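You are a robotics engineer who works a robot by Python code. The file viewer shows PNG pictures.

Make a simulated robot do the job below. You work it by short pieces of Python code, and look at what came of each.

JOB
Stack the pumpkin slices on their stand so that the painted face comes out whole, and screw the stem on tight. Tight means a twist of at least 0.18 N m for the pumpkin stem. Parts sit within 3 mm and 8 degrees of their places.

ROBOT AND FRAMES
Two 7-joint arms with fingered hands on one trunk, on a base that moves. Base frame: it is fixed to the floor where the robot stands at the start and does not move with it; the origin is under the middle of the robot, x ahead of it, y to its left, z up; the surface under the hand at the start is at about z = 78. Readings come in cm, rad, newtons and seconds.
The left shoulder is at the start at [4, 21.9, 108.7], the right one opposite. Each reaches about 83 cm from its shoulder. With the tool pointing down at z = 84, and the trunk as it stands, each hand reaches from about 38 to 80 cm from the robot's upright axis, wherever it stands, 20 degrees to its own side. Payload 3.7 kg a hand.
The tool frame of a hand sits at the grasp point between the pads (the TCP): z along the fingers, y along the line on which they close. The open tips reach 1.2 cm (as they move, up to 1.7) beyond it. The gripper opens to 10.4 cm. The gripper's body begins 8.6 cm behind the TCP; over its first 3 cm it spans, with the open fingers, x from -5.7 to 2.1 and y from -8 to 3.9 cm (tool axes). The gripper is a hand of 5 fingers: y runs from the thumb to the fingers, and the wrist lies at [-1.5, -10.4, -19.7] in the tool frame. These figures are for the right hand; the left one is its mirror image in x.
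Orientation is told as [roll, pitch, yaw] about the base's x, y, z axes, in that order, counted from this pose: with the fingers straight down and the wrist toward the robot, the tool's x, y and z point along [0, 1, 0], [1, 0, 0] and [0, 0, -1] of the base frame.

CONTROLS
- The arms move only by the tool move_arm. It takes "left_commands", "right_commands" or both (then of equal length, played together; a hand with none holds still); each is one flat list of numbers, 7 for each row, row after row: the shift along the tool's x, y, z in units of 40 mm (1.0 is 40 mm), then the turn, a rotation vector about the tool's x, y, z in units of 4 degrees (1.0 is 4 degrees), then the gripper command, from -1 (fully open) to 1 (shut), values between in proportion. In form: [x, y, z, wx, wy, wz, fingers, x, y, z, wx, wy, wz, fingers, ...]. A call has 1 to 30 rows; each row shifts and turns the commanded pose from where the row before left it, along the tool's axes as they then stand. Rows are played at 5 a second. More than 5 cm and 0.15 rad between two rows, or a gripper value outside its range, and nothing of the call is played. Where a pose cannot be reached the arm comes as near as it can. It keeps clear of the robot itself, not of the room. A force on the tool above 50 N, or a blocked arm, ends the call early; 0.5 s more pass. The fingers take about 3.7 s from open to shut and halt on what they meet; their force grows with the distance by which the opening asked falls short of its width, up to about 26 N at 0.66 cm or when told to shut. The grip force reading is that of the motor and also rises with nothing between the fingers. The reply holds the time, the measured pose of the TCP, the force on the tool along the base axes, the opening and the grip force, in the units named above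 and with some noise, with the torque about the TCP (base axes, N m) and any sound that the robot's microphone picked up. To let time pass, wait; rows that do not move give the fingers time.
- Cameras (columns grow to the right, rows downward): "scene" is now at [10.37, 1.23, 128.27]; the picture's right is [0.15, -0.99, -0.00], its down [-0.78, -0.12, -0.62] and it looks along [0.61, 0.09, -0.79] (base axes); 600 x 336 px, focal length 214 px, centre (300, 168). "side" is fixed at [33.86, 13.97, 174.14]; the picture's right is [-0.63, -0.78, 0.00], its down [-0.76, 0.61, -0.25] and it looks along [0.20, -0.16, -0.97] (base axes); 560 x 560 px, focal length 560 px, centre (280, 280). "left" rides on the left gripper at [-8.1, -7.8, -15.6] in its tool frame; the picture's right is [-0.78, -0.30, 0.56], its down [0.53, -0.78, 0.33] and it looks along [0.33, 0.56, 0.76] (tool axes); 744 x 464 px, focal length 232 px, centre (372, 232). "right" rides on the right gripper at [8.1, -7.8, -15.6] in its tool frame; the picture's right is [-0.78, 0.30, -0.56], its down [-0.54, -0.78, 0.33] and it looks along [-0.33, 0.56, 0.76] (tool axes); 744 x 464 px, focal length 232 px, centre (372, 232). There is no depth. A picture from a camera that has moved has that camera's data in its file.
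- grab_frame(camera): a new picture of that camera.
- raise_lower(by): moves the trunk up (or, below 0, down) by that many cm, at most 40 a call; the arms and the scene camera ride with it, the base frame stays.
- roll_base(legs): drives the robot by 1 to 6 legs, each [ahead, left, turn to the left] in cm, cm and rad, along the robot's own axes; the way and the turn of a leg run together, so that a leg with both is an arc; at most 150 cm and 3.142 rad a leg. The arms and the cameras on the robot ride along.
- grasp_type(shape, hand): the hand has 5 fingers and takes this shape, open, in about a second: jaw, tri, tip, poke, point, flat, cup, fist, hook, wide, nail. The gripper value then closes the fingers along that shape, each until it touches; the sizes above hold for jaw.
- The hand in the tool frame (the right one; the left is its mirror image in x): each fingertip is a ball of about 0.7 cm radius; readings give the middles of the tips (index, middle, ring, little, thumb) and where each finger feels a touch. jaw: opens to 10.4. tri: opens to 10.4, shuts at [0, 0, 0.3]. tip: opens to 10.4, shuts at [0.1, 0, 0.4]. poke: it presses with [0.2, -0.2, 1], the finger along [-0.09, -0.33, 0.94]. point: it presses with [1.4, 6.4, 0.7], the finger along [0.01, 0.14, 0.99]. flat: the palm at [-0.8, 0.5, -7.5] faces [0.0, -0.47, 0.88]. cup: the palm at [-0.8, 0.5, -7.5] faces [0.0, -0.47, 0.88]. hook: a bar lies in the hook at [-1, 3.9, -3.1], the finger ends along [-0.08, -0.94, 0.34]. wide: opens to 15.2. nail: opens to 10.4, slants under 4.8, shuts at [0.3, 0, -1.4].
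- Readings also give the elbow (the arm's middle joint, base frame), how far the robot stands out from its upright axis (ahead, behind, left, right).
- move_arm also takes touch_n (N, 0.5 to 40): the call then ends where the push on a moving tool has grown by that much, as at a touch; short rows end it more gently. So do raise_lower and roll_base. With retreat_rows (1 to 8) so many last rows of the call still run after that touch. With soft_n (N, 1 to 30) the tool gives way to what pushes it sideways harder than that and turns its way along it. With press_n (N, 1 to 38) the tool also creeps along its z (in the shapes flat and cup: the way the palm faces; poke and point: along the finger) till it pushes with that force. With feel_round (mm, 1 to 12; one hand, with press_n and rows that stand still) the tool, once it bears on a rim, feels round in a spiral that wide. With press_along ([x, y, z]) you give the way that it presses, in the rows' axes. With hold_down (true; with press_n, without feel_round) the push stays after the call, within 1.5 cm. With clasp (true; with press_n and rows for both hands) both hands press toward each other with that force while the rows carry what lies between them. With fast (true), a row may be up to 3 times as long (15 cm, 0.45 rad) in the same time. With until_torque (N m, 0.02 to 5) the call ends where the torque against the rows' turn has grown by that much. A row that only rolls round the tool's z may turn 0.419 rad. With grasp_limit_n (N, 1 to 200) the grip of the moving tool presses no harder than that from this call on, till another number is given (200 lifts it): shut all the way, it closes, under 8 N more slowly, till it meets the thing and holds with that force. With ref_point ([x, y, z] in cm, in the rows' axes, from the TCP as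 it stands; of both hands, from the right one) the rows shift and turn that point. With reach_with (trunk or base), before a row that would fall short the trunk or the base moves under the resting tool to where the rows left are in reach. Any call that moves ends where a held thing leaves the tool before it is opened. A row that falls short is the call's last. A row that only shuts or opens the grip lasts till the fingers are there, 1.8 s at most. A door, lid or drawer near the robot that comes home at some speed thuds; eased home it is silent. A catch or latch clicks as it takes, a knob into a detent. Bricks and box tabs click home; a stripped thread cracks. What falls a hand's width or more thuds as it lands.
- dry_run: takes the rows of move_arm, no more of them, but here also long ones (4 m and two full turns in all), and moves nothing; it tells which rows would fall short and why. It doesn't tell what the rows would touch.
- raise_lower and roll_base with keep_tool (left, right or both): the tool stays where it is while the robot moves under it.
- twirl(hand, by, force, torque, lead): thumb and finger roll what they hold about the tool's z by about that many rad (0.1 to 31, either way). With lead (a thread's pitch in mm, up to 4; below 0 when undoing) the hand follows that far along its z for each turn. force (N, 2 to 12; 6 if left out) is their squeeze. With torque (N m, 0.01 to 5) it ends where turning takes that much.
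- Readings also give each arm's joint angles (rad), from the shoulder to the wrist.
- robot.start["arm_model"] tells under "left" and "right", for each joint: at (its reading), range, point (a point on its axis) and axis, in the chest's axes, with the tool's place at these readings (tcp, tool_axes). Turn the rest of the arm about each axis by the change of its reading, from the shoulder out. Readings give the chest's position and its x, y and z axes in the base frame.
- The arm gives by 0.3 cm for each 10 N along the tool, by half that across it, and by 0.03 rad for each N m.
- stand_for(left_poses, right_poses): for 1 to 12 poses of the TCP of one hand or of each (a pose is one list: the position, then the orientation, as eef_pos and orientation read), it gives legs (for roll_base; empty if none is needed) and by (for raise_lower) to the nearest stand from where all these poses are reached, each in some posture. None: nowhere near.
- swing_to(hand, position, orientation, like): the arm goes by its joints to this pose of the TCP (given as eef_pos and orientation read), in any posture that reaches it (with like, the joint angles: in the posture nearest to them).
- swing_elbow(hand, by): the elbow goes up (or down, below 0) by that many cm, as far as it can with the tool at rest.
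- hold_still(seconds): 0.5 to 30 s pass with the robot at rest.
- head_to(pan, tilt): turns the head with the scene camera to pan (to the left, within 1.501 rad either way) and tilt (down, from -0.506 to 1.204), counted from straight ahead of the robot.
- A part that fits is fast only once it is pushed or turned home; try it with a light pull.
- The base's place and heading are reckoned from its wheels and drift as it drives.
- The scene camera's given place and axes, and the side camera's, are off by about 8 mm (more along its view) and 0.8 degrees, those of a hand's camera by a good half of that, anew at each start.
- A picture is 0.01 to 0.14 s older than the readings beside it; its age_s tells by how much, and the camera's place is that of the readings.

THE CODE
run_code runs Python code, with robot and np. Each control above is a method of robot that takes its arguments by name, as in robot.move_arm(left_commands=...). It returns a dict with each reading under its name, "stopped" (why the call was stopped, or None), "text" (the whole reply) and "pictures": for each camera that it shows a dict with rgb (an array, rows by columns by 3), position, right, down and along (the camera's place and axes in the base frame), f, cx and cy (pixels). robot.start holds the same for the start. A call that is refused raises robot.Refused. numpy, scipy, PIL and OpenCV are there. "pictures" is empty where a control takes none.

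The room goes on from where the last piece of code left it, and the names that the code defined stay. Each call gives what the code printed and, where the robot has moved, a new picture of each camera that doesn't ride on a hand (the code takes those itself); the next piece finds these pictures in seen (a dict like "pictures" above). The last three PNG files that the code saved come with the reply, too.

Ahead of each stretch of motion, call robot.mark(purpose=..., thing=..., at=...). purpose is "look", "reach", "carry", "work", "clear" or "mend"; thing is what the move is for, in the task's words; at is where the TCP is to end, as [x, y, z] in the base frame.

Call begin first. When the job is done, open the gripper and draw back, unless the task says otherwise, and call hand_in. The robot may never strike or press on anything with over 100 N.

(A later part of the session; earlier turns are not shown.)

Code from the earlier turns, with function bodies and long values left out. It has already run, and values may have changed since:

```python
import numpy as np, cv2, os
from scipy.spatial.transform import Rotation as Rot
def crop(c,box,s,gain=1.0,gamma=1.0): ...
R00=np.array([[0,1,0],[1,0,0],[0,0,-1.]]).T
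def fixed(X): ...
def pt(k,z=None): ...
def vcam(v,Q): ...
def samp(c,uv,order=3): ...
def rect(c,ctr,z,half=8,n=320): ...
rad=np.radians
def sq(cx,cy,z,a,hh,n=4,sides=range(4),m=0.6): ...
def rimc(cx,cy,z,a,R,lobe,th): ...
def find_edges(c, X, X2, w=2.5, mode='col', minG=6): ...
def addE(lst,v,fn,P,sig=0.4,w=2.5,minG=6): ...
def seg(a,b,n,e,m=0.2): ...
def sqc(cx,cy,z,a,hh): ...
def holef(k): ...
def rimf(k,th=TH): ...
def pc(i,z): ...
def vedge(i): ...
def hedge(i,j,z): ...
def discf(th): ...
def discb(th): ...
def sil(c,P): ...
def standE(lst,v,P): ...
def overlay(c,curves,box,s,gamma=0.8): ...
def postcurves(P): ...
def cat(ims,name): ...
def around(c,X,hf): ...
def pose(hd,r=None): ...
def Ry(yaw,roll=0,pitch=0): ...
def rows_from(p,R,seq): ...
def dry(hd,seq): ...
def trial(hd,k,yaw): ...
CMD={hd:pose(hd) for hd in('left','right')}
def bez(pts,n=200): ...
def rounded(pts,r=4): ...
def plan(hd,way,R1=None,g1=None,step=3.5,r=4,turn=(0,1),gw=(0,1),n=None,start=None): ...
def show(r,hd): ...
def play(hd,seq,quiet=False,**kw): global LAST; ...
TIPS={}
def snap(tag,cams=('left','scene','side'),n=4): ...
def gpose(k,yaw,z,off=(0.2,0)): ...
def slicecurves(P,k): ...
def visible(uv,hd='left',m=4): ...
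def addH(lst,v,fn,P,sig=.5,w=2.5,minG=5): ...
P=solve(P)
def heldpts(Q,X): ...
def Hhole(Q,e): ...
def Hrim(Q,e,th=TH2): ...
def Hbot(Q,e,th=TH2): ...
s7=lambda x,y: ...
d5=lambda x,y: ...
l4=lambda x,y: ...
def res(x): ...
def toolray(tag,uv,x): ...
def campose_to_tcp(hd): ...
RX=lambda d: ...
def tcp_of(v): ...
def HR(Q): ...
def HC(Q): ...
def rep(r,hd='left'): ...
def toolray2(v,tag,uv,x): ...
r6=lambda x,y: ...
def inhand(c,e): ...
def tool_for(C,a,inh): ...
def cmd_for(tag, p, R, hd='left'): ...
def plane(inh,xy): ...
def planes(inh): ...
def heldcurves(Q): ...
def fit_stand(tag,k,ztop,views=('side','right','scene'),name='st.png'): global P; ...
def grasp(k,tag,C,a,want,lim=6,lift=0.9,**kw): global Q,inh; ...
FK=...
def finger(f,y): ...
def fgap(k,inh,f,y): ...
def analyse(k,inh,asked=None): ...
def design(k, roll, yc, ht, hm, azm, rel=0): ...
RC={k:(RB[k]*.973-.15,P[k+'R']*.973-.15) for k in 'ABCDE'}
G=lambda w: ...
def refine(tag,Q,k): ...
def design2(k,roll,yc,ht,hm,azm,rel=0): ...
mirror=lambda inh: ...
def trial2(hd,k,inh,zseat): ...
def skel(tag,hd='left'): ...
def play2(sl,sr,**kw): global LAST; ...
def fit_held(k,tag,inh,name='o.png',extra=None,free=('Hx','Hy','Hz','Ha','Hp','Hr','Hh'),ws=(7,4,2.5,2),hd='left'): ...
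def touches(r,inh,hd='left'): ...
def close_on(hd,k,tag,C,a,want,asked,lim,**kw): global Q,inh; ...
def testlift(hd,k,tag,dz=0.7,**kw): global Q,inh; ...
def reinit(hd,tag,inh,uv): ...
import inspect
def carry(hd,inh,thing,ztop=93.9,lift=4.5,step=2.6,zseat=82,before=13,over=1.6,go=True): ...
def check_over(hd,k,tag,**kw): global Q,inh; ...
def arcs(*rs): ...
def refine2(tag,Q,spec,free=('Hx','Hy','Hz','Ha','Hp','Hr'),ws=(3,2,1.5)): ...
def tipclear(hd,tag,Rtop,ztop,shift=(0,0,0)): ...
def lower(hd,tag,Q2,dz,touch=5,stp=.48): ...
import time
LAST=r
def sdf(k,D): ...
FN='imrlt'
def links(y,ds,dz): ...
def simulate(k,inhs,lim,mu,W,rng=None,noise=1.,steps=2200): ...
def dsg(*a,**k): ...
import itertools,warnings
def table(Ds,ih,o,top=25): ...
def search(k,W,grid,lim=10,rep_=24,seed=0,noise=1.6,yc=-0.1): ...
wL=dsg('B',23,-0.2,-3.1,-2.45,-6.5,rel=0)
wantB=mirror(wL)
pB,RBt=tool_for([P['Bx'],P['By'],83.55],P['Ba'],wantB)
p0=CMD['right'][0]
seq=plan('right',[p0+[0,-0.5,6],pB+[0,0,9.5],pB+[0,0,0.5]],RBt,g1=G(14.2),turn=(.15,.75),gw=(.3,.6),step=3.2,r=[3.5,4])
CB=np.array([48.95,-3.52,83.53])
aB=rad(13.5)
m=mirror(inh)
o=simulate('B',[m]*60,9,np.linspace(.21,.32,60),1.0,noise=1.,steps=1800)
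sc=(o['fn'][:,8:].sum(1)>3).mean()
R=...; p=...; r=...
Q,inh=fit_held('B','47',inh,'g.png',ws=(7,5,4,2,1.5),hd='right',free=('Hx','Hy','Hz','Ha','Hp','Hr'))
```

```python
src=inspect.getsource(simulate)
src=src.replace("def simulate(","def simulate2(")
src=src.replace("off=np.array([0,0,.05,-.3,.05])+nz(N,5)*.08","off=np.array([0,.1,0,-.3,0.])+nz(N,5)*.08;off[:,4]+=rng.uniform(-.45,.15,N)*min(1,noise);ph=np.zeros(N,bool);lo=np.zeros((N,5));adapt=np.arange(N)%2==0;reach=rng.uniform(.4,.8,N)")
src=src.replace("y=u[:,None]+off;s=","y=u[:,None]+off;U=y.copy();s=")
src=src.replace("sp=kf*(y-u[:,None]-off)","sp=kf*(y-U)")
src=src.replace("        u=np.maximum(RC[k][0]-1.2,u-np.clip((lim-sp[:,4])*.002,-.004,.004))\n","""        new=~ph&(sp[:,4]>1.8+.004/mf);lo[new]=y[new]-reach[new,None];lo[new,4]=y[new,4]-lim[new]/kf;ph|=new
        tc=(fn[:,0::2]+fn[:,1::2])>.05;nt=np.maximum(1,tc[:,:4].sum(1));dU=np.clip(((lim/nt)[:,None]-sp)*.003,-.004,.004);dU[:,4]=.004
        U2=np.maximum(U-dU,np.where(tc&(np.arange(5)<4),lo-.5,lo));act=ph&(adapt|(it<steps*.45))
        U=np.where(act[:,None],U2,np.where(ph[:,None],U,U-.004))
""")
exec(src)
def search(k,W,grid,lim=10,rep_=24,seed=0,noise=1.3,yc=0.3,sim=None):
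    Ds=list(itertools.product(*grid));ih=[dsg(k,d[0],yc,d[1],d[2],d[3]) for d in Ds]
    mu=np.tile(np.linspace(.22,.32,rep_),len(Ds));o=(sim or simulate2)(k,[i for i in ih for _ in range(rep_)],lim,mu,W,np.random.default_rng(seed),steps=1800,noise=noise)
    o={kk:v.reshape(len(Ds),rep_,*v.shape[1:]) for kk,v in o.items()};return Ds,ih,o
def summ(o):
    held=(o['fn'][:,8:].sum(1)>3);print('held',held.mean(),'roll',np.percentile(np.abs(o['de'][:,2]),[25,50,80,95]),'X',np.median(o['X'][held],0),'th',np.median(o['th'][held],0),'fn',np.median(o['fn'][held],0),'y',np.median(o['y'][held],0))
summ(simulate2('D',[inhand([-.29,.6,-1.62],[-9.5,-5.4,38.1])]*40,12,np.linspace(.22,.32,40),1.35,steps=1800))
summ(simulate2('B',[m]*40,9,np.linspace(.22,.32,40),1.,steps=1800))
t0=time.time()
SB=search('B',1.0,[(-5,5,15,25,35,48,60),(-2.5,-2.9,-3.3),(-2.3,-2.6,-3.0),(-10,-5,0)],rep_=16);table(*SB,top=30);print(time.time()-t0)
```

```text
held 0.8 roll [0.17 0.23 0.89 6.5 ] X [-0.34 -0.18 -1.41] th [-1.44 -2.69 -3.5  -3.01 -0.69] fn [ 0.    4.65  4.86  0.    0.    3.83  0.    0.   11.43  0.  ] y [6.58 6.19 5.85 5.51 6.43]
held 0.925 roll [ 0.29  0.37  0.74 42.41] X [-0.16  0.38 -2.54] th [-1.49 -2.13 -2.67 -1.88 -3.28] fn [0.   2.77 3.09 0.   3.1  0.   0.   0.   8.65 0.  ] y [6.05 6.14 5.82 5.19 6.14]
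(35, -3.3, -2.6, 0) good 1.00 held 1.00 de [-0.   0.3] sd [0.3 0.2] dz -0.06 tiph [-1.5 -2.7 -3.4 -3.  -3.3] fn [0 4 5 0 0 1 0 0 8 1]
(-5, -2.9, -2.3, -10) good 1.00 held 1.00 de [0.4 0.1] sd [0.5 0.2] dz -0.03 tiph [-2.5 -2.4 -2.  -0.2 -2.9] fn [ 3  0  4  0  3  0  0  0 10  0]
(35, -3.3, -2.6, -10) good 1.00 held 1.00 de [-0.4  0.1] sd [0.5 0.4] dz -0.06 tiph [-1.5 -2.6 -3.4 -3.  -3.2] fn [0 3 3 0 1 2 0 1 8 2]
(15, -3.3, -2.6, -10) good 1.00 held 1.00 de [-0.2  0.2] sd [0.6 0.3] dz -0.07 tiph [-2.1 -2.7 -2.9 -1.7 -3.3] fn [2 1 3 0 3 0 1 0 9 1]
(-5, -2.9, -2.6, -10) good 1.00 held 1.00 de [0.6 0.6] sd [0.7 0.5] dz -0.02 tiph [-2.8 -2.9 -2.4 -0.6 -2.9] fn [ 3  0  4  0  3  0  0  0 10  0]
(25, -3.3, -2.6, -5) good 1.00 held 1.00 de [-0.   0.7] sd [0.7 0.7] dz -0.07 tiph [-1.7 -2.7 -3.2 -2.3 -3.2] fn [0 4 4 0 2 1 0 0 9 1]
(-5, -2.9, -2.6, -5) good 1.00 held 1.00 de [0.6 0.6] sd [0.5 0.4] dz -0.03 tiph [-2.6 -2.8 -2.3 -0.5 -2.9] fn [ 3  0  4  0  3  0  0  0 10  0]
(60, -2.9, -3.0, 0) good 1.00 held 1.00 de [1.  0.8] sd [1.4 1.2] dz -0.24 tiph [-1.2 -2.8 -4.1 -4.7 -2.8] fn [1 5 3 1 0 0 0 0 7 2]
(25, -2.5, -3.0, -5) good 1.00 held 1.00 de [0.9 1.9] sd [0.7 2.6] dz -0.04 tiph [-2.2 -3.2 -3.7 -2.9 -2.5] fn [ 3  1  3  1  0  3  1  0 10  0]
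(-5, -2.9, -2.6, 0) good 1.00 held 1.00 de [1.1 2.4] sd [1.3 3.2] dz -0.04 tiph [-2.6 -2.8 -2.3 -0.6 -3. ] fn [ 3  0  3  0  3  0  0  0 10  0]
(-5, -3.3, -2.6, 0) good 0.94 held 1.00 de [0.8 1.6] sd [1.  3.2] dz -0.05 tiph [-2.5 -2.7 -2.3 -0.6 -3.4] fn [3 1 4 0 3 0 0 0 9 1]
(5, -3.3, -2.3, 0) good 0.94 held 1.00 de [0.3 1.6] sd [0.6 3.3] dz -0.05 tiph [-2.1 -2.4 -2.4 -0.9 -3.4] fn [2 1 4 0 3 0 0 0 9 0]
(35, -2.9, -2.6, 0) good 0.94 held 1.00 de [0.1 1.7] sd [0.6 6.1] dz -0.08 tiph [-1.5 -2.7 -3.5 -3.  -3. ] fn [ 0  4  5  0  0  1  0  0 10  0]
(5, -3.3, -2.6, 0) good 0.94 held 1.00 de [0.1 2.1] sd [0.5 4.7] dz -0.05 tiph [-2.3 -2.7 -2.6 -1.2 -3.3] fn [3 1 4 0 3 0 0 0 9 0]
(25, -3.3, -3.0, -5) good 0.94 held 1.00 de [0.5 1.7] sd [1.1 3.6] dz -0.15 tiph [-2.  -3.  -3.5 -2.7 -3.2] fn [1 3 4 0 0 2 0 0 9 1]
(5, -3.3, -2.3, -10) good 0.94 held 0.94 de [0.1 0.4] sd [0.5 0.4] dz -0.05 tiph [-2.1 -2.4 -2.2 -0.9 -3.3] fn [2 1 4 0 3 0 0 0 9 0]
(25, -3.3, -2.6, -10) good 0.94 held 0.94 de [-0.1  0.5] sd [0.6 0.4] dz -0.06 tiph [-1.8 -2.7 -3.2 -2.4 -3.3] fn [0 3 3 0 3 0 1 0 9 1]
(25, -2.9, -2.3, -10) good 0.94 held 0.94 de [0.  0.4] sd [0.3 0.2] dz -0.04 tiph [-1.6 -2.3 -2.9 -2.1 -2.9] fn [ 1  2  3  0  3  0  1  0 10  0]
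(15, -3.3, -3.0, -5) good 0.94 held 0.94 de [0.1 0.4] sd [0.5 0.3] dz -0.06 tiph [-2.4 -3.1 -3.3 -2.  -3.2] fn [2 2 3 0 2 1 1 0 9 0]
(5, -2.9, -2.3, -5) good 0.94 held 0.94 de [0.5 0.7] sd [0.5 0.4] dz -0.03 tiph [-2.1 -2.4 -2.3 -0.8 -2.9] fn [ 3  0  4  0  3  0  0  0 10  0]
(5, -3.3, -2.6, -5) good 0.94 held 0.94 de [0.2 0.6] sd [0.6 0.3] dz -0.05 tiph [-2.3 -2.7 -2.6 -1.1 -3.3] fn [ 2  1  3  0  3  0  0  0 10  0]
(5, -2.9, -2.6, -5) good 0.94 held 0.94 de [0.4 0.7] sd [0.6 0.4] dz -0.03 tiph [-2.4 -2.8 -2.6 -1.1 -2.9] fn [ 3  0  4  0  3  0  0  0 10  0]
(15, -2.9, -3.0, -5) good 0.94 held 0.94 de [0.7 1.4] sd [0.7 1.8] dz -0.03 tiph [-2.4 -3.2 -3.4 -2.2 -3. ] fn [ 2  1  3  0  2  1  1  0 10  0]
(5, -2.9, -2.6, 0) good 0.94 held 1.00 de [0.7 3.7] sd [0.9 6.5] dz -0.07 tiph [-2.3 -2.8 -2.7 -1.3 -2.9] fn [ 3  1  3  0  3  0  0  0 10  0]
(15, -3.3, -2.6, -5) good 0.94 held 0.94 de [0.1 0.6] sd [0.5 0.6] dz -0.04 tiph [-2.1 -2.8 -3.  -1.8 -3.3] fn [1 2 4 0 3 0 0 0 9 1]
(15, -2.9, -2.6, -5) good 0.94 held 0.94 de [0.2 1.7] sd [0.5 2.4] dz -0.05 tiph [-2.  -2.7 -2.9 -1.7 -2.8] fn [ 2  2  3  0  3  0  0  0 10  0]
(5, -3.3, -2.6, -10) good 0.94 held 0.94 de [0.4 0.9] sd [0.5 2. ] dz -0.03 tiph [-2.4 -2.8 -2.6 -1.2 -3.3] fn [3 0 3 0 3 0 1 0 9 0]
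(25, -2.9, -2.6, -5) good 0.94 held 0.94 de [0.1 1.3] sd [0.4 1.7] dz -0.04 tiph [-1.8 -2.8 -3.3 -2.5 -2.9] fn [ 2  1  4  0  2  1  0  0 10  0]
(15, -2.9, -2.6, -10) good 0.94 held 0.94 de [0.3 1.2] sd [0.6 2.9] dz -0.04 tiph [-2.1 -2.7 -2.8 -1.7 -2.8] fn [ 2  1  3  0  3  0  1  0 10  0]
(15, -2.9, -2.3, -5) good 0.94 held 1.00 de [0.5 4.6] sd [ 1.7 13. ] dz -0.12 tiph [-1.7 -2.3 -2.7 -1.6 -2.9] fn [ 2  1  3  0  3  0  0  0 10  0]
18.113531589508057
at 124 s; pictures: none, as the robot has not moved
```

```python
RC.update(D=(6.12,5.75),B=(5.75,4.87),C=(4.87,2.7))
def links(y,ds,dz):
    A=[];Ld=[];Ln=[];Rr=[]
    for j,f in enumerate(FN):
        x,ys,zs=FK[f];yy=y[:,j];z=np.interp(yy,ys,zs)+dz[:,j]+{'i':.02,'m':.08,'t':.03}.get(f,0)
        s1={'i':np.interp(yy,[4.5,6.3,7.9],[4,12,20]),'m':np.interp(yy,[4.5,6,7.9],[-30,-24,-20]),'r':np.interp(yy,[4.5,6,7.9],[-20,-14,-8]),'l':15+0*yy,'t':np.interp(yy,[4,5.6,6.3,6.7,6.9,7.35,7.9],[-12,0,4,5,9,20,33])}[f]+ds[:,j]
        s2={'i':np.interp(yy,[5.5,7.9],[17,30])-ds[:,j],'m':np.interp(yy,[5.8,7.9],[4,17]),'r':np.interp(yy,[5.8,7.9],[12,25]),'l':28+0*yy,'t':np.interp(yy,[5.6,6.7],[22,32])}[f]
        l1,l2,r0,r1={'i':(1.5,2.5,.53,.56),'m':(1.65,2.9,.53,.58),'r':(1.6,2.7,.53,.56),'l':(1.4,2,.5,.55),'t':(2.2,3,.68,.78)}[f];sg=-1 if f=='t' else 1
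        a=np.stack([x+0*yy,sg*yy,z],-1);d1=-np.stack([0*yy,sg*np.sin(np.radians(s1)),np.cos(np.radians(s1))],-1);d2=-np.stack([0*yy,sg*np.sin(np.radians(s2)),np.cos(np.radians(s2))],-1)
        A+=[a,a+l1*d1];Ld+=[d1,d2];Ln+=[l1,l2];Rr+=[r0,r1]
    return np.stack(A,1),np.stack(Ld,1),np.array(Ln),np.array(Rr)
def gaps(k,m,ys):
    A,Ld,Ln,Rr=links(np.array([ys],float),np.zeros((1,5)),np.zeros((1,5)));t=np.linspace(0,1,50)
    Pt=A[0][:,None]+(Ld[0]*Ln[:,None])[:,None]*t[None,:,None];d,n=sdf(k,(Pt-m[0])@m[1]);return d.min(1)-Rr
print('D',gaps('D',inhand([-.37,-.3,-1.42],[-12,-5,40.6]),[6.37,6.01,5.71,5.58,6.64]))
print('D0',gaps('D',inhand([-.39,-.22,-1.55],[-12,-5,38.3]),[6.39,6.07,5.97,5.69,6.59]))
mB=mirror(inh);print('B',gaps('B',mB,[6.34,6.62,6.08,5.61,6.06]))
summ(simulate2('D',[inhand([-.29,.6,-1.62],[-9.5,-5.4,38.1])]*40,12,np.linspace(.22,.32,40),1.35,steps=1800))
summ(simulate2('B',[mB]*40,9,np.linspace(.22,.32,40),1.,steps=1800))
SB=search('B',1.0,[(-10,0,12,25,35,45,58),(-2.5,-2.9,-3.3),(-2.3,-2.6,-3.0),(-10,-5,0,4)],rep_=20);table(*SB,top=30)
```

```text
D [-0.02 -0.16 -0.06  0.24  0.24  0.09  0.52  0.48 -0.14  0.35]
D0 [-0.11 -0.27 -0.04  0.21  0.36  0.24  0.54  0.54 -0.12  0.27]
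B [-0.03 -0.1  -0.01  0.96 -0.14  0.46  0.36  0.72  0.07  0.22]
held 0.775 roll [0.18 0.3  3.32 7.55] X [-0.34 -0.11 -1.42] th [-1.39 -2.63 -3.47 -2.97 -0.75] fn [ 0.    6.06  6.59  0.    0.    0.    0.    0.   11.41  0.  ] y [6.65 6.31 5.93 5.59 6.5 ]
held 0.7 roll [ 3.87 51.55 56.04 57.71] X [-0.89  0.71 -0.55] th [ 0.5  -0.96 -2.49 -3.58 -2.59] fn [0.   0.   3.01 0.   3.01 0.   0.   0.   4.54 1.5 ] y [5.95 6.29 5.89 5.22 5.95]
(45, -2.9, -2.3, 0) good 1.00 held 1.00 de [ 0.  -0.2] sd [0.3 0.2] dz -0.04 tiph [-1.2 -2.5 -3.5 -3.4 -2.9] fn [ 0  4  5  0  0  0  0  0 10  0]
(0, -2.9, -2.3, -10) good 1.00 held 1.00 de [0.2 0.4] sd [0.3 0.4] dz -0.04 tiph [-2.4 -2.6 -2.2 -0.7 -3. ] fn [ 3  0  3  0  3  0  0  0 10  0]
(45, -2.9, -2.3, -5) good 1.00 held 1.00 de [-0.1  0.1] sd [0.3 0.9] dz -0.05 tiph [-1.1 -2.4 -3.5 -3.4 -3. ] fn [0 4 5 0 0 2 0 0 9 0]
(-10, -2.9, -2.6, -10) good 1.00 held 1.00 de [0.6 0.4] sd [0.7 0.8] dz -0.02 tiph [-2.9 -2.9 -2.1 -0.3 -3. ] fn [ 3  0  3  0  3  0  0  0 10  0]
(35, -3.3, -2.6, 0) good 1.00 held 1.00 de [0.1 0.7] sd [0.8 1.3] dz -0.13 tiph [-1.4 -2.7 -3.4 -2.9 -3.3] fn [0 5 5 0 0 1 0 0 9 1]
(45, -2.9, -2.6, 0) good 1.00 held 1.00 de [0.6 0.3] sd [1.2 0.8] dz -0.09 tiph [-1.3 -2.7 -3.7 -3.6 -3. ] fn [0 5 5 0 0 0 0 0 9 1]
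(12, -3.3, -2.6, -10) good 1.00 held 1.00 de [0.1 0.9] sd [0.7 2.3] dz -0.06 tiph [-2.2 -2.9 -2.9 -1.6 -3.3] fn [0 3 3 0 3 0 1 0 9 0]
(12, -3.3, -3.0, -10) good 1.00 held 1.00 de [0.8 0.8] sd [1.5 1.3] dz -0.09 tiph [-2.4 -3.1 -3.1 -1.8 -3.3] fn [ 0  3  2  0  3  0  1  0 10  0]
(0, -3.3, -2.6, -5) good 1.00 held 1.00 de [0.3 1.2] sd [0.4 2.1] dz -0.04 tiph [-2.6 -3.  -2.6 -1.  -3.3] fn [ 2  1  3  0  3  0  0  0 10  0]
(25, -3.3, -2.6, 0) good 1.00 held 1.00 de [0.5 1.1] sd [1.1 1.1] dz -0.12 tiph [-1.7 -2.8 -3.2 -2.4 -3.3] fn [0 5 4 0 1 0 0 0 9 0]
(12, -2.9, -2.3, -5) good 1.00 held 1.00 de [0.1 1.4] sd [0.7 1.6] dz -0.02 tiph [-2.  -2.6 -2.7 -1.4 -2.9] fn [ 3  1  3  0  3  0  0  0 10  0]
(45, -3.3, -2.3, 4) good 0.95 held 1.00 de [-0.5  0.1] sd [0.8 1.8] dz -0.06 tiph [-1.1 -2.4 -3.4 -3.3 -3.3] fn [0 5 5 0 0 0 0 0 7 3]
(0, -2.5, -2.3, -10) good 0.95 held 1.00 de [0.3 0.7] sd [0.7 3.8] dz -0.02 tiph [-2.5 -2.7 -2.2 -0.7 -2.5] fn [ 3  0  3  0  3  0  0  0 10  0]
(-10, -3.3, -2.6, -5) good 0.95 held 1.00 de [0.6 2.2] sd [0.7 4. ] dz -0.02 tiph [-2.8 -3.  -2.3 -0.4 -3.4] fn [2 1 3 0 3 0 0 0 9 0]
(0, -3.3, -2.3, -5) good 0.95 held 0.95 de [0.2 0.8] sd [0.3 1.7] dz -0.04 tiph [-2.2 -2.5 -2.2 -0.6 -3.4] fn [ 2  1  4  0  3  0  0  0 10  0]
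(25, -2.9, -2.3, -5) good 0.95 held 0.95 de [-0.   0.6] sd [0.4 0.3] dz -0.04 tiph [-1.7 -2.6 -3.1 -2.2 -3. ] fn [ 0  3  4  0  2  0  1  0 10  0]
(12, -3.3, -2.6, -5) good 0.95 held 0.95 de [-0.1  0.8] sd [0.3 0.6] dz -0.05 tiph [-2.1 -2.8 -2.8 -1.6 -3.2] fn [ 1  3  3  0  3  0  0  0 10  0]
(12, -3.3, -2.3, -5) good 0.95 held 0.95 de [0.1 0.5] sd [0.5 0.3] dz -0.04 tiph [-2.  -2.5 -2.5 -1.3 -3.4] fn [0 3 4 0 3 0 0 0 9 0]
(0, -2.9, -2.6, -10) good 0.95 held 0.95 de [0.5 0.7] sd [0.7 0.5] dz -0.02 tiph [-2.7 -3.  -2.5 -0.9 -2.9] fn [ 3  0  3  0  3  0  1  0 10  0]
(12, -3.3, -2.3, -10) good 0.95 held 0.95 de [-0.   0.5] sd [0.4 1.4] dz -0.04 tiph [-1.9 -2.4 -2.4 -1.2 -3.4] fn [ 1  2  3  0  3  0  0  0 10  0]
(0, -2.9, -3.0, -10) good 0.95 held 0.95 de [0.8 0.7] sd [0.8 1.4] dz -0.04 tiph [-3.  -3.5 -3.  -1.3 -3. ] fn [ 2  1  1  2  3  0  1  0 10  0]
(12, -3.3, -2.6, 0) good 0.95 held 0.95 de [0.2 1. ] sd [0.8 0.9] dz -0.07 tiph [-2.1 -2.8 -2.8 -1.5 -3.3] fn [1 3 4 0 2 0 0 0 9 0]
(0, -3.3, -2.6, -10) good 0.95 held 0.95 de [0.6 1. ] sd [0.6 1.8] dz -0.02 tiph [-2.5 -2.8 -2.4 -0.9 -3.4] fn [ 2  1  3  0  3  0  1  0 10  0]
(-10, -3.3, -2.3, -5) good 0.95 held 0.95 de [ 0.6 -0.3] sd [0.8 1.5] dz -0.04 tiph [-2.6 -2.5 -1.9 -0.  -3.4] fn [3 0 4 0 3 0 0 0 9 0]
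(-10, -2.9, -2.3, -5) good 0.95 held 0.95 de [ 0.4 -0. ] sd [0.5 0.5] dz -0.04 tiph [-2.6 -2.5 -1.9 -0.1 -2.9] fn [ 3  0  4  0  3  0  0  0 10  0]
(-10, -2.5, -2.3, -10) good 0.95 held 0.95 de [ 0.4 -0.6] sd [1.1 3.2] dz -0.02 tiph [-2.7 -2.6 -1.9  0.  -2.5] fn [ 3  0  4  0  3  0  0  0 10  0]
(12, -2.9, -2.6, -10) good 0.95 held 0.95 de [0.2 2.3] sd [0.6 2.8] dz -0.03 tiph [-2.3 -2.9 -3.  -1.7 -2.9] fn [ 2  1  3  0  3  0  1  0 10  0]
(45, -3.3, -2.6, -10) good 0.95 held 0.95 de [-0.3  0.9] sd [1.8 3.4] dz -0.22 tiph [-1.2 -2.6 -3.6 -3.5 -3.2] fn [0 4 5 0 0 1 0 0 6 3]
(45, -3.3, -2.3, 0) good 0.95 held 0.95 de [-0.6 -0.2] sd [0.8 0.4] dz -0.07 tiph [-1.  -2.3 -3.4 -3.3 -3.3] fn [0 5 5 0 0 0 0 0 6 4]
(58, -2.9, -2.3, 0) good 0.95 held 0.95 de [-0.4 -0.9] sd [0.8 1.8] dz -0.02 tiph [-1.  -2.6 -3.8 -4.3 -2.9] fn [0 5 5 0 0 0 0 0 7 2]
at 124 s; pictures: none, as the robot has not moved
```

```python
exec(inspect.getsource(links).replace("[4,12,20]","[2,9,17]").replace("[17,30])-ds[:,j]","[15,28])-.3*ds[:,j]"))
print('D',gaps('D',inhand([-.37,-.3,-1.42],[-12,-5,40.6]),[6.37,6.01,5.71,5.58,6.64]))
print('D0',gaps('D',inhand([-.39,-.22,-1.55],[-12,-5,38.3]),[6.39,6.07,5.97,5.69,6.59]))
print('B',gaps('B',mB,[6.34,6.62,6.08,5.61,6.06]))
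summ(simulate2('B',[mB]*40,9,np.linspace(.22,.32,40),1.,steps=1800))
SB=search('B',1.0,[(0,10,36,42,48,55),(-2.7,-3.0,-3.3),(-2.25,-2.45,-2.65),(-10,-4,0,4)],rep_=30,noise=1.4);table(*SB,top=24)
```

```text
D [ 0.05 -0.06 -0.06  0.24  0.24  0.09  0.52  0.48 -0.14  0.35]
D0 [-0.04 -0.16 -0.04  0.21  0.36  0.24  0.54  0.54 -0.12  0.27]
B [ 0.02 -0.02 -0.01  0.96 -0.14  0.46  0.36  0.72  0.07  0.22]
held 0.725 roll [ 3.92 50.06 55.41 56.9 ] X [-0.89  0.71 -0.63] th [ 0.48 -1.01 -2.49 -3.55 -2.65] fn [0.48 0.   2.93 0.   2.9  0.   0.   0.   4.47 1.7 ] y [5.9  6.25 5.91 5.22 5.98]
(0, -3.3, -2.65, -10) good 1.00 held 1.00 de [0.3 1. ] sd [0.5 1.9] dz -0.03 tiph [-2.7 -3.  -2.6 -1.  -3.4] fn [3 0 3 0 3 0 1 0 9 0]
(0, -3.0, -2.45, -10) good 0.97 held 1.00 de [0.2 0.9] sd [0.5 2.7] dz -0.03 tiph [-2.6 -2.8 -2.4 -0.9 -3.1] fn [ 3  0  3  0  3  0  0  0 10  0]
(10, -3.0, -2.45, -10) good 0.97 held 0.97 de [0.1 0.9] sd [0.3 1.8] dz -0.03 tiph [-2.2 -2.7 -2.7 -1.4 -3. ] fn [ 3  0  3  0  3  0  1  0 10  0]
(10, -3.3, -2.45, -10) good 0.97 held 0.97 de [0.1 0.5] sd [0.3 0.8] dz -0.04 tiph [-2.2 -2.6 -2.6 -1.3 -3.3] fn [ 3  0  3  0  3  0  1  0 10  0]
(0, -3.0, -2.65, -10) good 0.97 held 0.97 de [0.3 1.1] sd [0.7 1.9] dz -0.01 tiph [-2.7 -3.1 -2.6 -1.  -3. ] fn [ 3  0  3  0  3  0  0  0 10  0]
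(36, -3.3, -2.45, -10) good 0.97 held 0.97 de [-0.3  0.5] sd [0.7 2.2] dz -0.06 tiph [-1.3 -2.4 -3.3 -2.9 -3.3] fn [0 3 4 0 1 1 0 1 8 2]
(10, -3.3, -2.65, -10) good 0.97 held 0.97 de [0.1 0.9] sd [0.3 1.6] dz -0.04 tiph [-2.4 -3.  -2.9 -1.6 -3.3] fn [2 0 3 0 3 0 1 0 9 0]
(10, -3.0, -2.65, -10) good 0.97 held 0.97 de [0.2 1.3] sd [0.6 2.6] dz -0.03 tiph [-2.4 -3.  -2.9 -1.6 -3. ] fn [ 3  0  3  0  3  0  1  0 10  0]
(36, -3.3, -2.45, -4) good 0.97 held 0.97 de [-0.5  0.9] sd [0.6 2.1] dz -0.06 tiph [-1.4 -2.6 -3.4 -3.  -3.3] fn [1 3 5 0 0 1 0 0 7 3]
(55, -3.0, -2.65, -4) good 0.97 held 0.97 de [-0.5  1. ] sd [1. 3.] dz -0.09 tiph [-1.2 -2.8 -4.  -4.3 -2.9] fn [1 4 4 1 0 0 0 0 7 3]
(0, -3.3, -2.45, -4) good 0.93 held 1.00 de [0.2 2.3] sd [0.5 4.6] dz -0.03 tiph [-2.5 -2.8 -2.4 -0.9 -3.4] fn [3 0 3 0 3 0 0 0 9 0]
(0, -3.0, -2.45, -4) good 0.93 held 1.00 de [0.3 2.2] sd [0.9 4.7] dz -0.01 tiph [-2.5 -2.8 -2.4 -0.9 -3.1] fn [ 3  0  3  0  3  0  0  0 10  0]
(42, -3.0, -2.65, -4) good 0.93 held 0.97 de [0.3 1.4] sd [0.6 2.8] dz -0.06 tiph [-1.5 -2.9 -3.8 -3.6 -3. ] fn [1 4 4 1 0 1 0 0 9 1]
(10, -3.3, -2.65, -4) good 0.93 held 1.00 de [0.2 3.3] sd [0.6 5. ] dz -0.04 tiph [-2.2 -2.8 -2.9 -1.6 -3.4] fn [3 1 3 0 3 0 0 0 9 0]
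(0, -3.3, -2.45, -10) good 0.93 held 0.93 de [0.5 1.1] sd [0.5 2.2] dz -0.03 tiph [-2.4 -2.7 -2.2 -0.8 -3.3] fn [ 3  0  3  0  3  0  1  0 10  0]
(42, -3.3, -2.45, 0) good 0.93 held 0.93 de [-0.7  0.3] sd [1.3 1.2] dz -0.04 tiph [-1.3 -2.7 -3.6 -3.3 -3.3] fn [1 4 5 0 0 1 0 0 7 3]
(48, -3.3, -2.65, -4) good 0.93 held 0.93 de [-1.   1.2] sd [1.1 3.2] dz -0.15 tiph [-1.4 -2.8 -3.8 -3.9 -3.1] fn [1 5 4 0 0 0 0 0 6 3]
(36, -3.0, -2.45, 0) good 0.93 held 0.93 de [0.  1.1] sd [0.4 2.4] dz -0.05 tiph [-1.4 -2.6 -3.4 -3.  -3. ] fn [ 1  3  5  0  0  1  0  0 10  0]
(0, -3.0, -2.45, 0) good 0.90 held 0.97 de [0.4 2.3] sd [0.8 4.1] dz -0.03 tiph [-2.5 -2.9 -2.5 -0.9 -3.1] fn [ 3  0  3  0  3  0  0  0 10  0]
(42, -3.3, -2.65, 0) good 0.90 held 0.97 de [-0.4  2.4] sd [1.2 4.2] dz -0.14 tiph [-1.4 -2.8 -3.7 -3.6 -3.2] fn [1 5 4 0 0 0 0 0 7 2]
(10, -3.0, -2.45, -4) good 0.90 held 0.97 de [0.2 3.5] sd [0.5 6. ] dz -0.03 tiph [-2.1 -2.8 -2.8 -1.6 -3. ] fn [ 3  0  3  0  3  0  1  0 10  0]
(36, -3.0, -2.45, -4) good 0.90 held 0.90 de [0.  0.5] sd [0.3 0.8] dz -0.04 tiph [-1.4 -2.6 -3.4 -3.  -3.1] fn [ 1  3  4  0  1  1  0  0 10  0]
(0, -2.7, -2.45, -10) good 0.90 held 0.90 de [0.3 0.6] sd [0.7 1.2] dz -0.01 tiph [-2.6 -2.8 -2.4 -0.8 -2.7] fn [ 3  0  3  0  3  0  1  0 10  0]
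(55, -3.0, -2.45, -4) good 0.90 held 0.90 de [-0.8  0.2] sd [1.1 2.1] dz -0.04 tiph [-1.1 -2.6 -3.9 -4.2 -2.9] fn [1 4 5 0 0 0 0 0 8 2]
at 124 s; pictures: none, as the robot has not moved
```

```python
snap('48',('left','right','scene','side'),6)
def skel2(hd,tag,r):
    p,R=tcp_of(hd+tag);tp=np.array(r[hd+'_fingertips']);A,Ld,Ln,Rr=links(np.abs(tp[None,:,1]),np.zeros((1,5)),np.zeros((1,5)));out=[]
    for j in range(5):
        X=np.array([A[0,2*j],A[0,2*j+1],A[0,2*j+1]+Ld[0,2*j+1]*Ln[2*j+1]])*([1,1,1] if hd=='left' else [-1,1,1]);out.append(p+X@R.T)
    return out
c=vcam('left48',P);sk=skel2('right','48',LAST);bx=around(c,sk[0][1],40)
cat([crop(c,bx,9,gamma=.6),overlay(c,sk[:3],bx,9,.6)],'a.png')
c=vcam('left39',P);sk=skel2('right','39',TIPS['39']['r']);bx=around(c,sk[0][1],30)
cat([crop(c,bx,12,gamma=.6),overlay(c,sk[:3],bx,12,.6)],'b.png')
c=vcam('side34',P);sk=skel2('right','34',TIPS['34']['r']);bx=around(c,sk[0][1],30)
cat([crop(c,bx,12,gamma=.6),overlay(c,sk[:3],bx,12,.6)],'c.png')
for t,v in TIPS.items():
    rr=v['r']
    for hd in('left','right'):
        tc=rr.get(hd+'_touch')
        if tc and any(tc): print(t,hd,[(f,tp[1],np.round(np.array(x)-tp,2).tolist()) for f,x,tp in zip('imrlt',tc,rr[hd+'_fingertips']) if x])
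```

```text
2 left [('i', 6.41, [-0.03, -0.78, -0.82]), ('m', 5.99, [-0.05, -0.53, -0.13]), ('r', 5.8, [0.01, -0.37, -0.76]), ('t', -6.69, [0.02, 0.62, -0.56])]
5 left [('i', 6.4, [-0.05, -0.73, -0.89]), ('t', -7.01, [0.27, 0.85, -1.2])]
6 left [('i', 6.55, [-0.1, -0.83, -0.89]), ('t', -6.92, [0.06, 0.81, -1.35])]
7 left [('i', 6.28, [0.07, -0.61, -0.54]), ('m', 5.97, [-0.03, -0.5, -0.38]), ('r', 5.52, [-0.17, -0.42, -0.53]), ('t', -6.92, [-0.02, 0.72, -1.09])]
8 left [('i', 6.28, [0.08, -0.69, -0.49]), ('m', 5.97, [-0.02, -0.51, -0.39]), ('r', 5.52, [-0.19, -0.47, -0.55]), ('t', -6.92, [0.05, 0.75, -1.08])]
9 left [('i', 6.2, [-0.06, -0.58, -0.4]), ('m', 5.97, [-0.01, -0.48, -0.41]), ('r', 5.64, [-0.23, -0.53, -0.57]), ('t', -6.92, [0.06, 0.7, -1.03])]
10 left [('i', 6.12, [0.08, -0.47, 0.19]), ('m', 5.97, [-0.02, -0.32, -0.35]), ('r', 5.64, [-0.23, -0.4, -0.86]), ('t', -6.84, [0.12, 0.75, -1.08])]
11 left [('i', 6.12, [0.06, -0.55, 0.1]), ('m', 5.97, [-0.08, -0.31, -0.39]), ('r', 5.64, [-0.2, -0.45, -0.92]), ('t', -6.84, [0.16, 0.77, -1.15])]
12 left [('i', 6.19, [0.07, -0.6, -0.22]), ('m', 6.14, [0.14, -0.55, -0.37]), ('r', 5.64, [-0.25, -0.44, -0.41]), ('t', -6.84, [0.05, 0.73, -1.16])]
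13 left [('i', 6.41, [-0.05, -0.77, -0.74]), ('m', 5.95, [0.0, -0.42, -0.34]), ('r', 5.64, [-0.25, -0.44, -0.77]), ('t', -6.84, [0.08, 0.67, -1.19])]
15 left [('i', 6.28, [-0.08, -0.48, -0.02]), ('m', 6.26, [-0.12, -0.5, -0.25]), ('t', -6.6, [-0.14, 0.56, -0.67])]
16 left [('i', 6.14, [0.05, -0.41, 0.05]), ('m', 6.26, [-0.06, -0.56, -0.11]), ('t', -6.85, [-0.27, 0.71, -0.64])]
17 left [('i', 6.14, [0.06, -0.41, 0.06]), ('m', 6.26, [-0.11, -0.56, -0.11]), ('t', -6.85, [-0.1, 0.72, -0.62])]
18 left [('i', 6.14, [0.07, -0.4, -0.01]), ('m', 6.26, [-0.05, -0.6, -0.15]), ('t', -6.85, [-0.14, 0.72, -0.62])]
19 left [('i', 6.12, [0.04, -0.4, 0.1]), ('m', 6.26, [-0.03, -0.5, -0.18]), ('t', -6.85, [0.01, 0.8, -0.65])]
20 left [('m', 6.04, [0.22, -0.13, 0.6]), ('r', 5.87, [-0.02, -0.41, 0.59]), ('t', -6.35, [-0.02, 0.6, -0.65])]
21 left [('m', 5.98, [-0.17, 0.22, 0.64]), ('r', 5.76, [0.13, -0.06, 0.59]), ('t', -6.04, [0.03, 0.6, -0.7])]
22 left [('m', 5.93, [0.01, -0.12, 0.52]), ('r', 5.76, [0.17, -0.16, 0.61]), ('t', -6.21, [0.07, 0.8, -1.67])]
23 left [('t', -6.4, [-0.08, 0.92, -1.45])]
24 left [('t', -6.28, [-0.08, 0.78, -1.34])]
25g left [('i', 6.06, [-0.06, -0.58, 0.08]), ('m', 6.07, [0.09, -0.51, -0.13]), ('r', 5.75, [-0.23, -0.54, -0.01]), ('t', -7.4, [0.19, 0.98, -0.95])]
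25l left [('m', 5.76, [0.04, -0.28, 0.26]), ('r', 5.83, [-0.17, -0.68, 0.19]), ('t', -7.23, [0.12, 0.72, -0.39])]
26 left [('m', 5.76, [0.04, -0.28, 0.26]), ('r', 5.83, [-0.17, -0.68, 0.19]), ('t', -7.23, [0.12, 0.72, -0.39])]
27g left [('i', 6.06, [0.39, -0.13, 0.36]), ('m', 6.81, [0.0, -0.64, -0.14]), ('r', 6.44, [-0.29, -0.43, -0.03]), ('l', 5.85, [-0.08, -1.59, -1.63]), ('t', -6.44, [-0.01, 0.64, -0.41])]
28 left [('i', 6.0, [0.37, -0.07, 0.25]), ('m', 6.96, [-0.07, -0.57, 0.14]), ('r', 6.44, [-0.2, -0.37, -0.04]), ('l', 5.73, [-0.06, -1.42, -1.44]), ('t', -6.31, [0.1, 0.6, -0.35])]
29 left [('i', 5.81, [0.42, 0.05, 0.38]), ('m', 6.76, [-0.06, -0.45, -0.09]), ('r', 6.35, [-0.09, -0.28, -0.12]), ('l', 5.56, [-0.05, -1.36, -1.28]), ('t', -6.36, [-0.03, 0.57, -0.31])]
30 left [('i', 5.84, [0.52, -0.07, 0.27]), ('m', 6.76, [-0.02, -0.53, -0.07]), ('r', 6.36, [-0.17, -0.38, 0.09]), ('l', 5.53, [-0.17, -1.38, -1.4]), ('t', -6.35, [0.02, 0.52, -0.31])]
31g right [('i', 6.41, [-0.11, -0.51, 0.11]), ('m', 6.61, [-0.03, -0.43, -0.07]), ('t', -6.4, [-0.15, 0.55, -0.06])]
32 right [('i', 5.66, [-0.56, -0.16, 0.19]), ('m', 6.67, [-0.02, -0.49, -0.02]), ('r', 6.67, [0.13, -0.5, 0.28]), ('t', -6.08, [-0.14, 0.51, 0.07])]
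33 right [('m', 6.25, [-0.03, -0.49, 0.02]), ('r', 6.36, [0.2, -0.66, 0.14]), ('t', -6.23, [-0.16, 0.57, -0.13])]
34 right [('m', 6.25, [-0.03, -0.49, 0.02]), ('r', 6.36, [0.2, -0.66, 0.14]), ('t', -6.23, [-0.16, 0.57, -0.13])]
36 right [('i', 6.39, [-0.09, -0.45, -0.04]), ('m', 6.07, [0.13, -0.08, -1.03]), ('t', -6.59, [-0.1, 0.61, -0.37])]
37 right [('i', 6.34, [0.07, -0.99, -1.85]), ('m', 6.01, [0.1, -0.09, -0.99]), ('t', -6.64, [-0.09, 0.52, -0.51])]
38 right [('i', 6.4, [-0.03, -1.1, -1.86]), ('m', 6.01, [0.06, -0.23, -1.05]), ('t', -6.64, [0.03, 0.54, -0.54])]
39 right [('i', 6.2, [-0.11, -0.97, -1.96]), ('m', 5.97, [0.24, -0.14, -1.03]), ('t', -6.77, [0.08, 0.71, -0.6])]
40 right [('i', 6.26, [0.06, -1.01, -1.9]), ('m', 6.01, [0.07, -0.22, -0.84]), ('t', -6.74, [0.13, 0.68, -0.48])]
41 right [('i', 6.22, [-0.05, -1.0, -1.98]), ('m', 5.88, [0.18, -0.17, -1.0]), ('t', -6.86, [-0.03, 0.63, -0.32])]
42 right [('r', 5.95, [-0.28, -0.11, 0.62])]
43 right [('r', 5.95, [-0.28, -0.11, 0.62])]
47 right [('i', 6.34, [-0.14, -0.5, -0.23]), ('m', 6.62, [-0.16, -0.48, -0.09]), ('r', 6.08, [0.21, -0.38, -0.64]), ('t', -6.06, [0.1, 0.74, -1.42])]
48 right [('i', 6.34, [-0.14, -0.5, -0.23]), ('m', 6.62, [-0.16, -0.48, -0.09]), ('r', 6.08, [0.21, -0.38, -0.64]), ('t', -6.06, [0.1, 0.74, -1.42])]
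at 124 s; pictures: a.png, b.png, c.png
```

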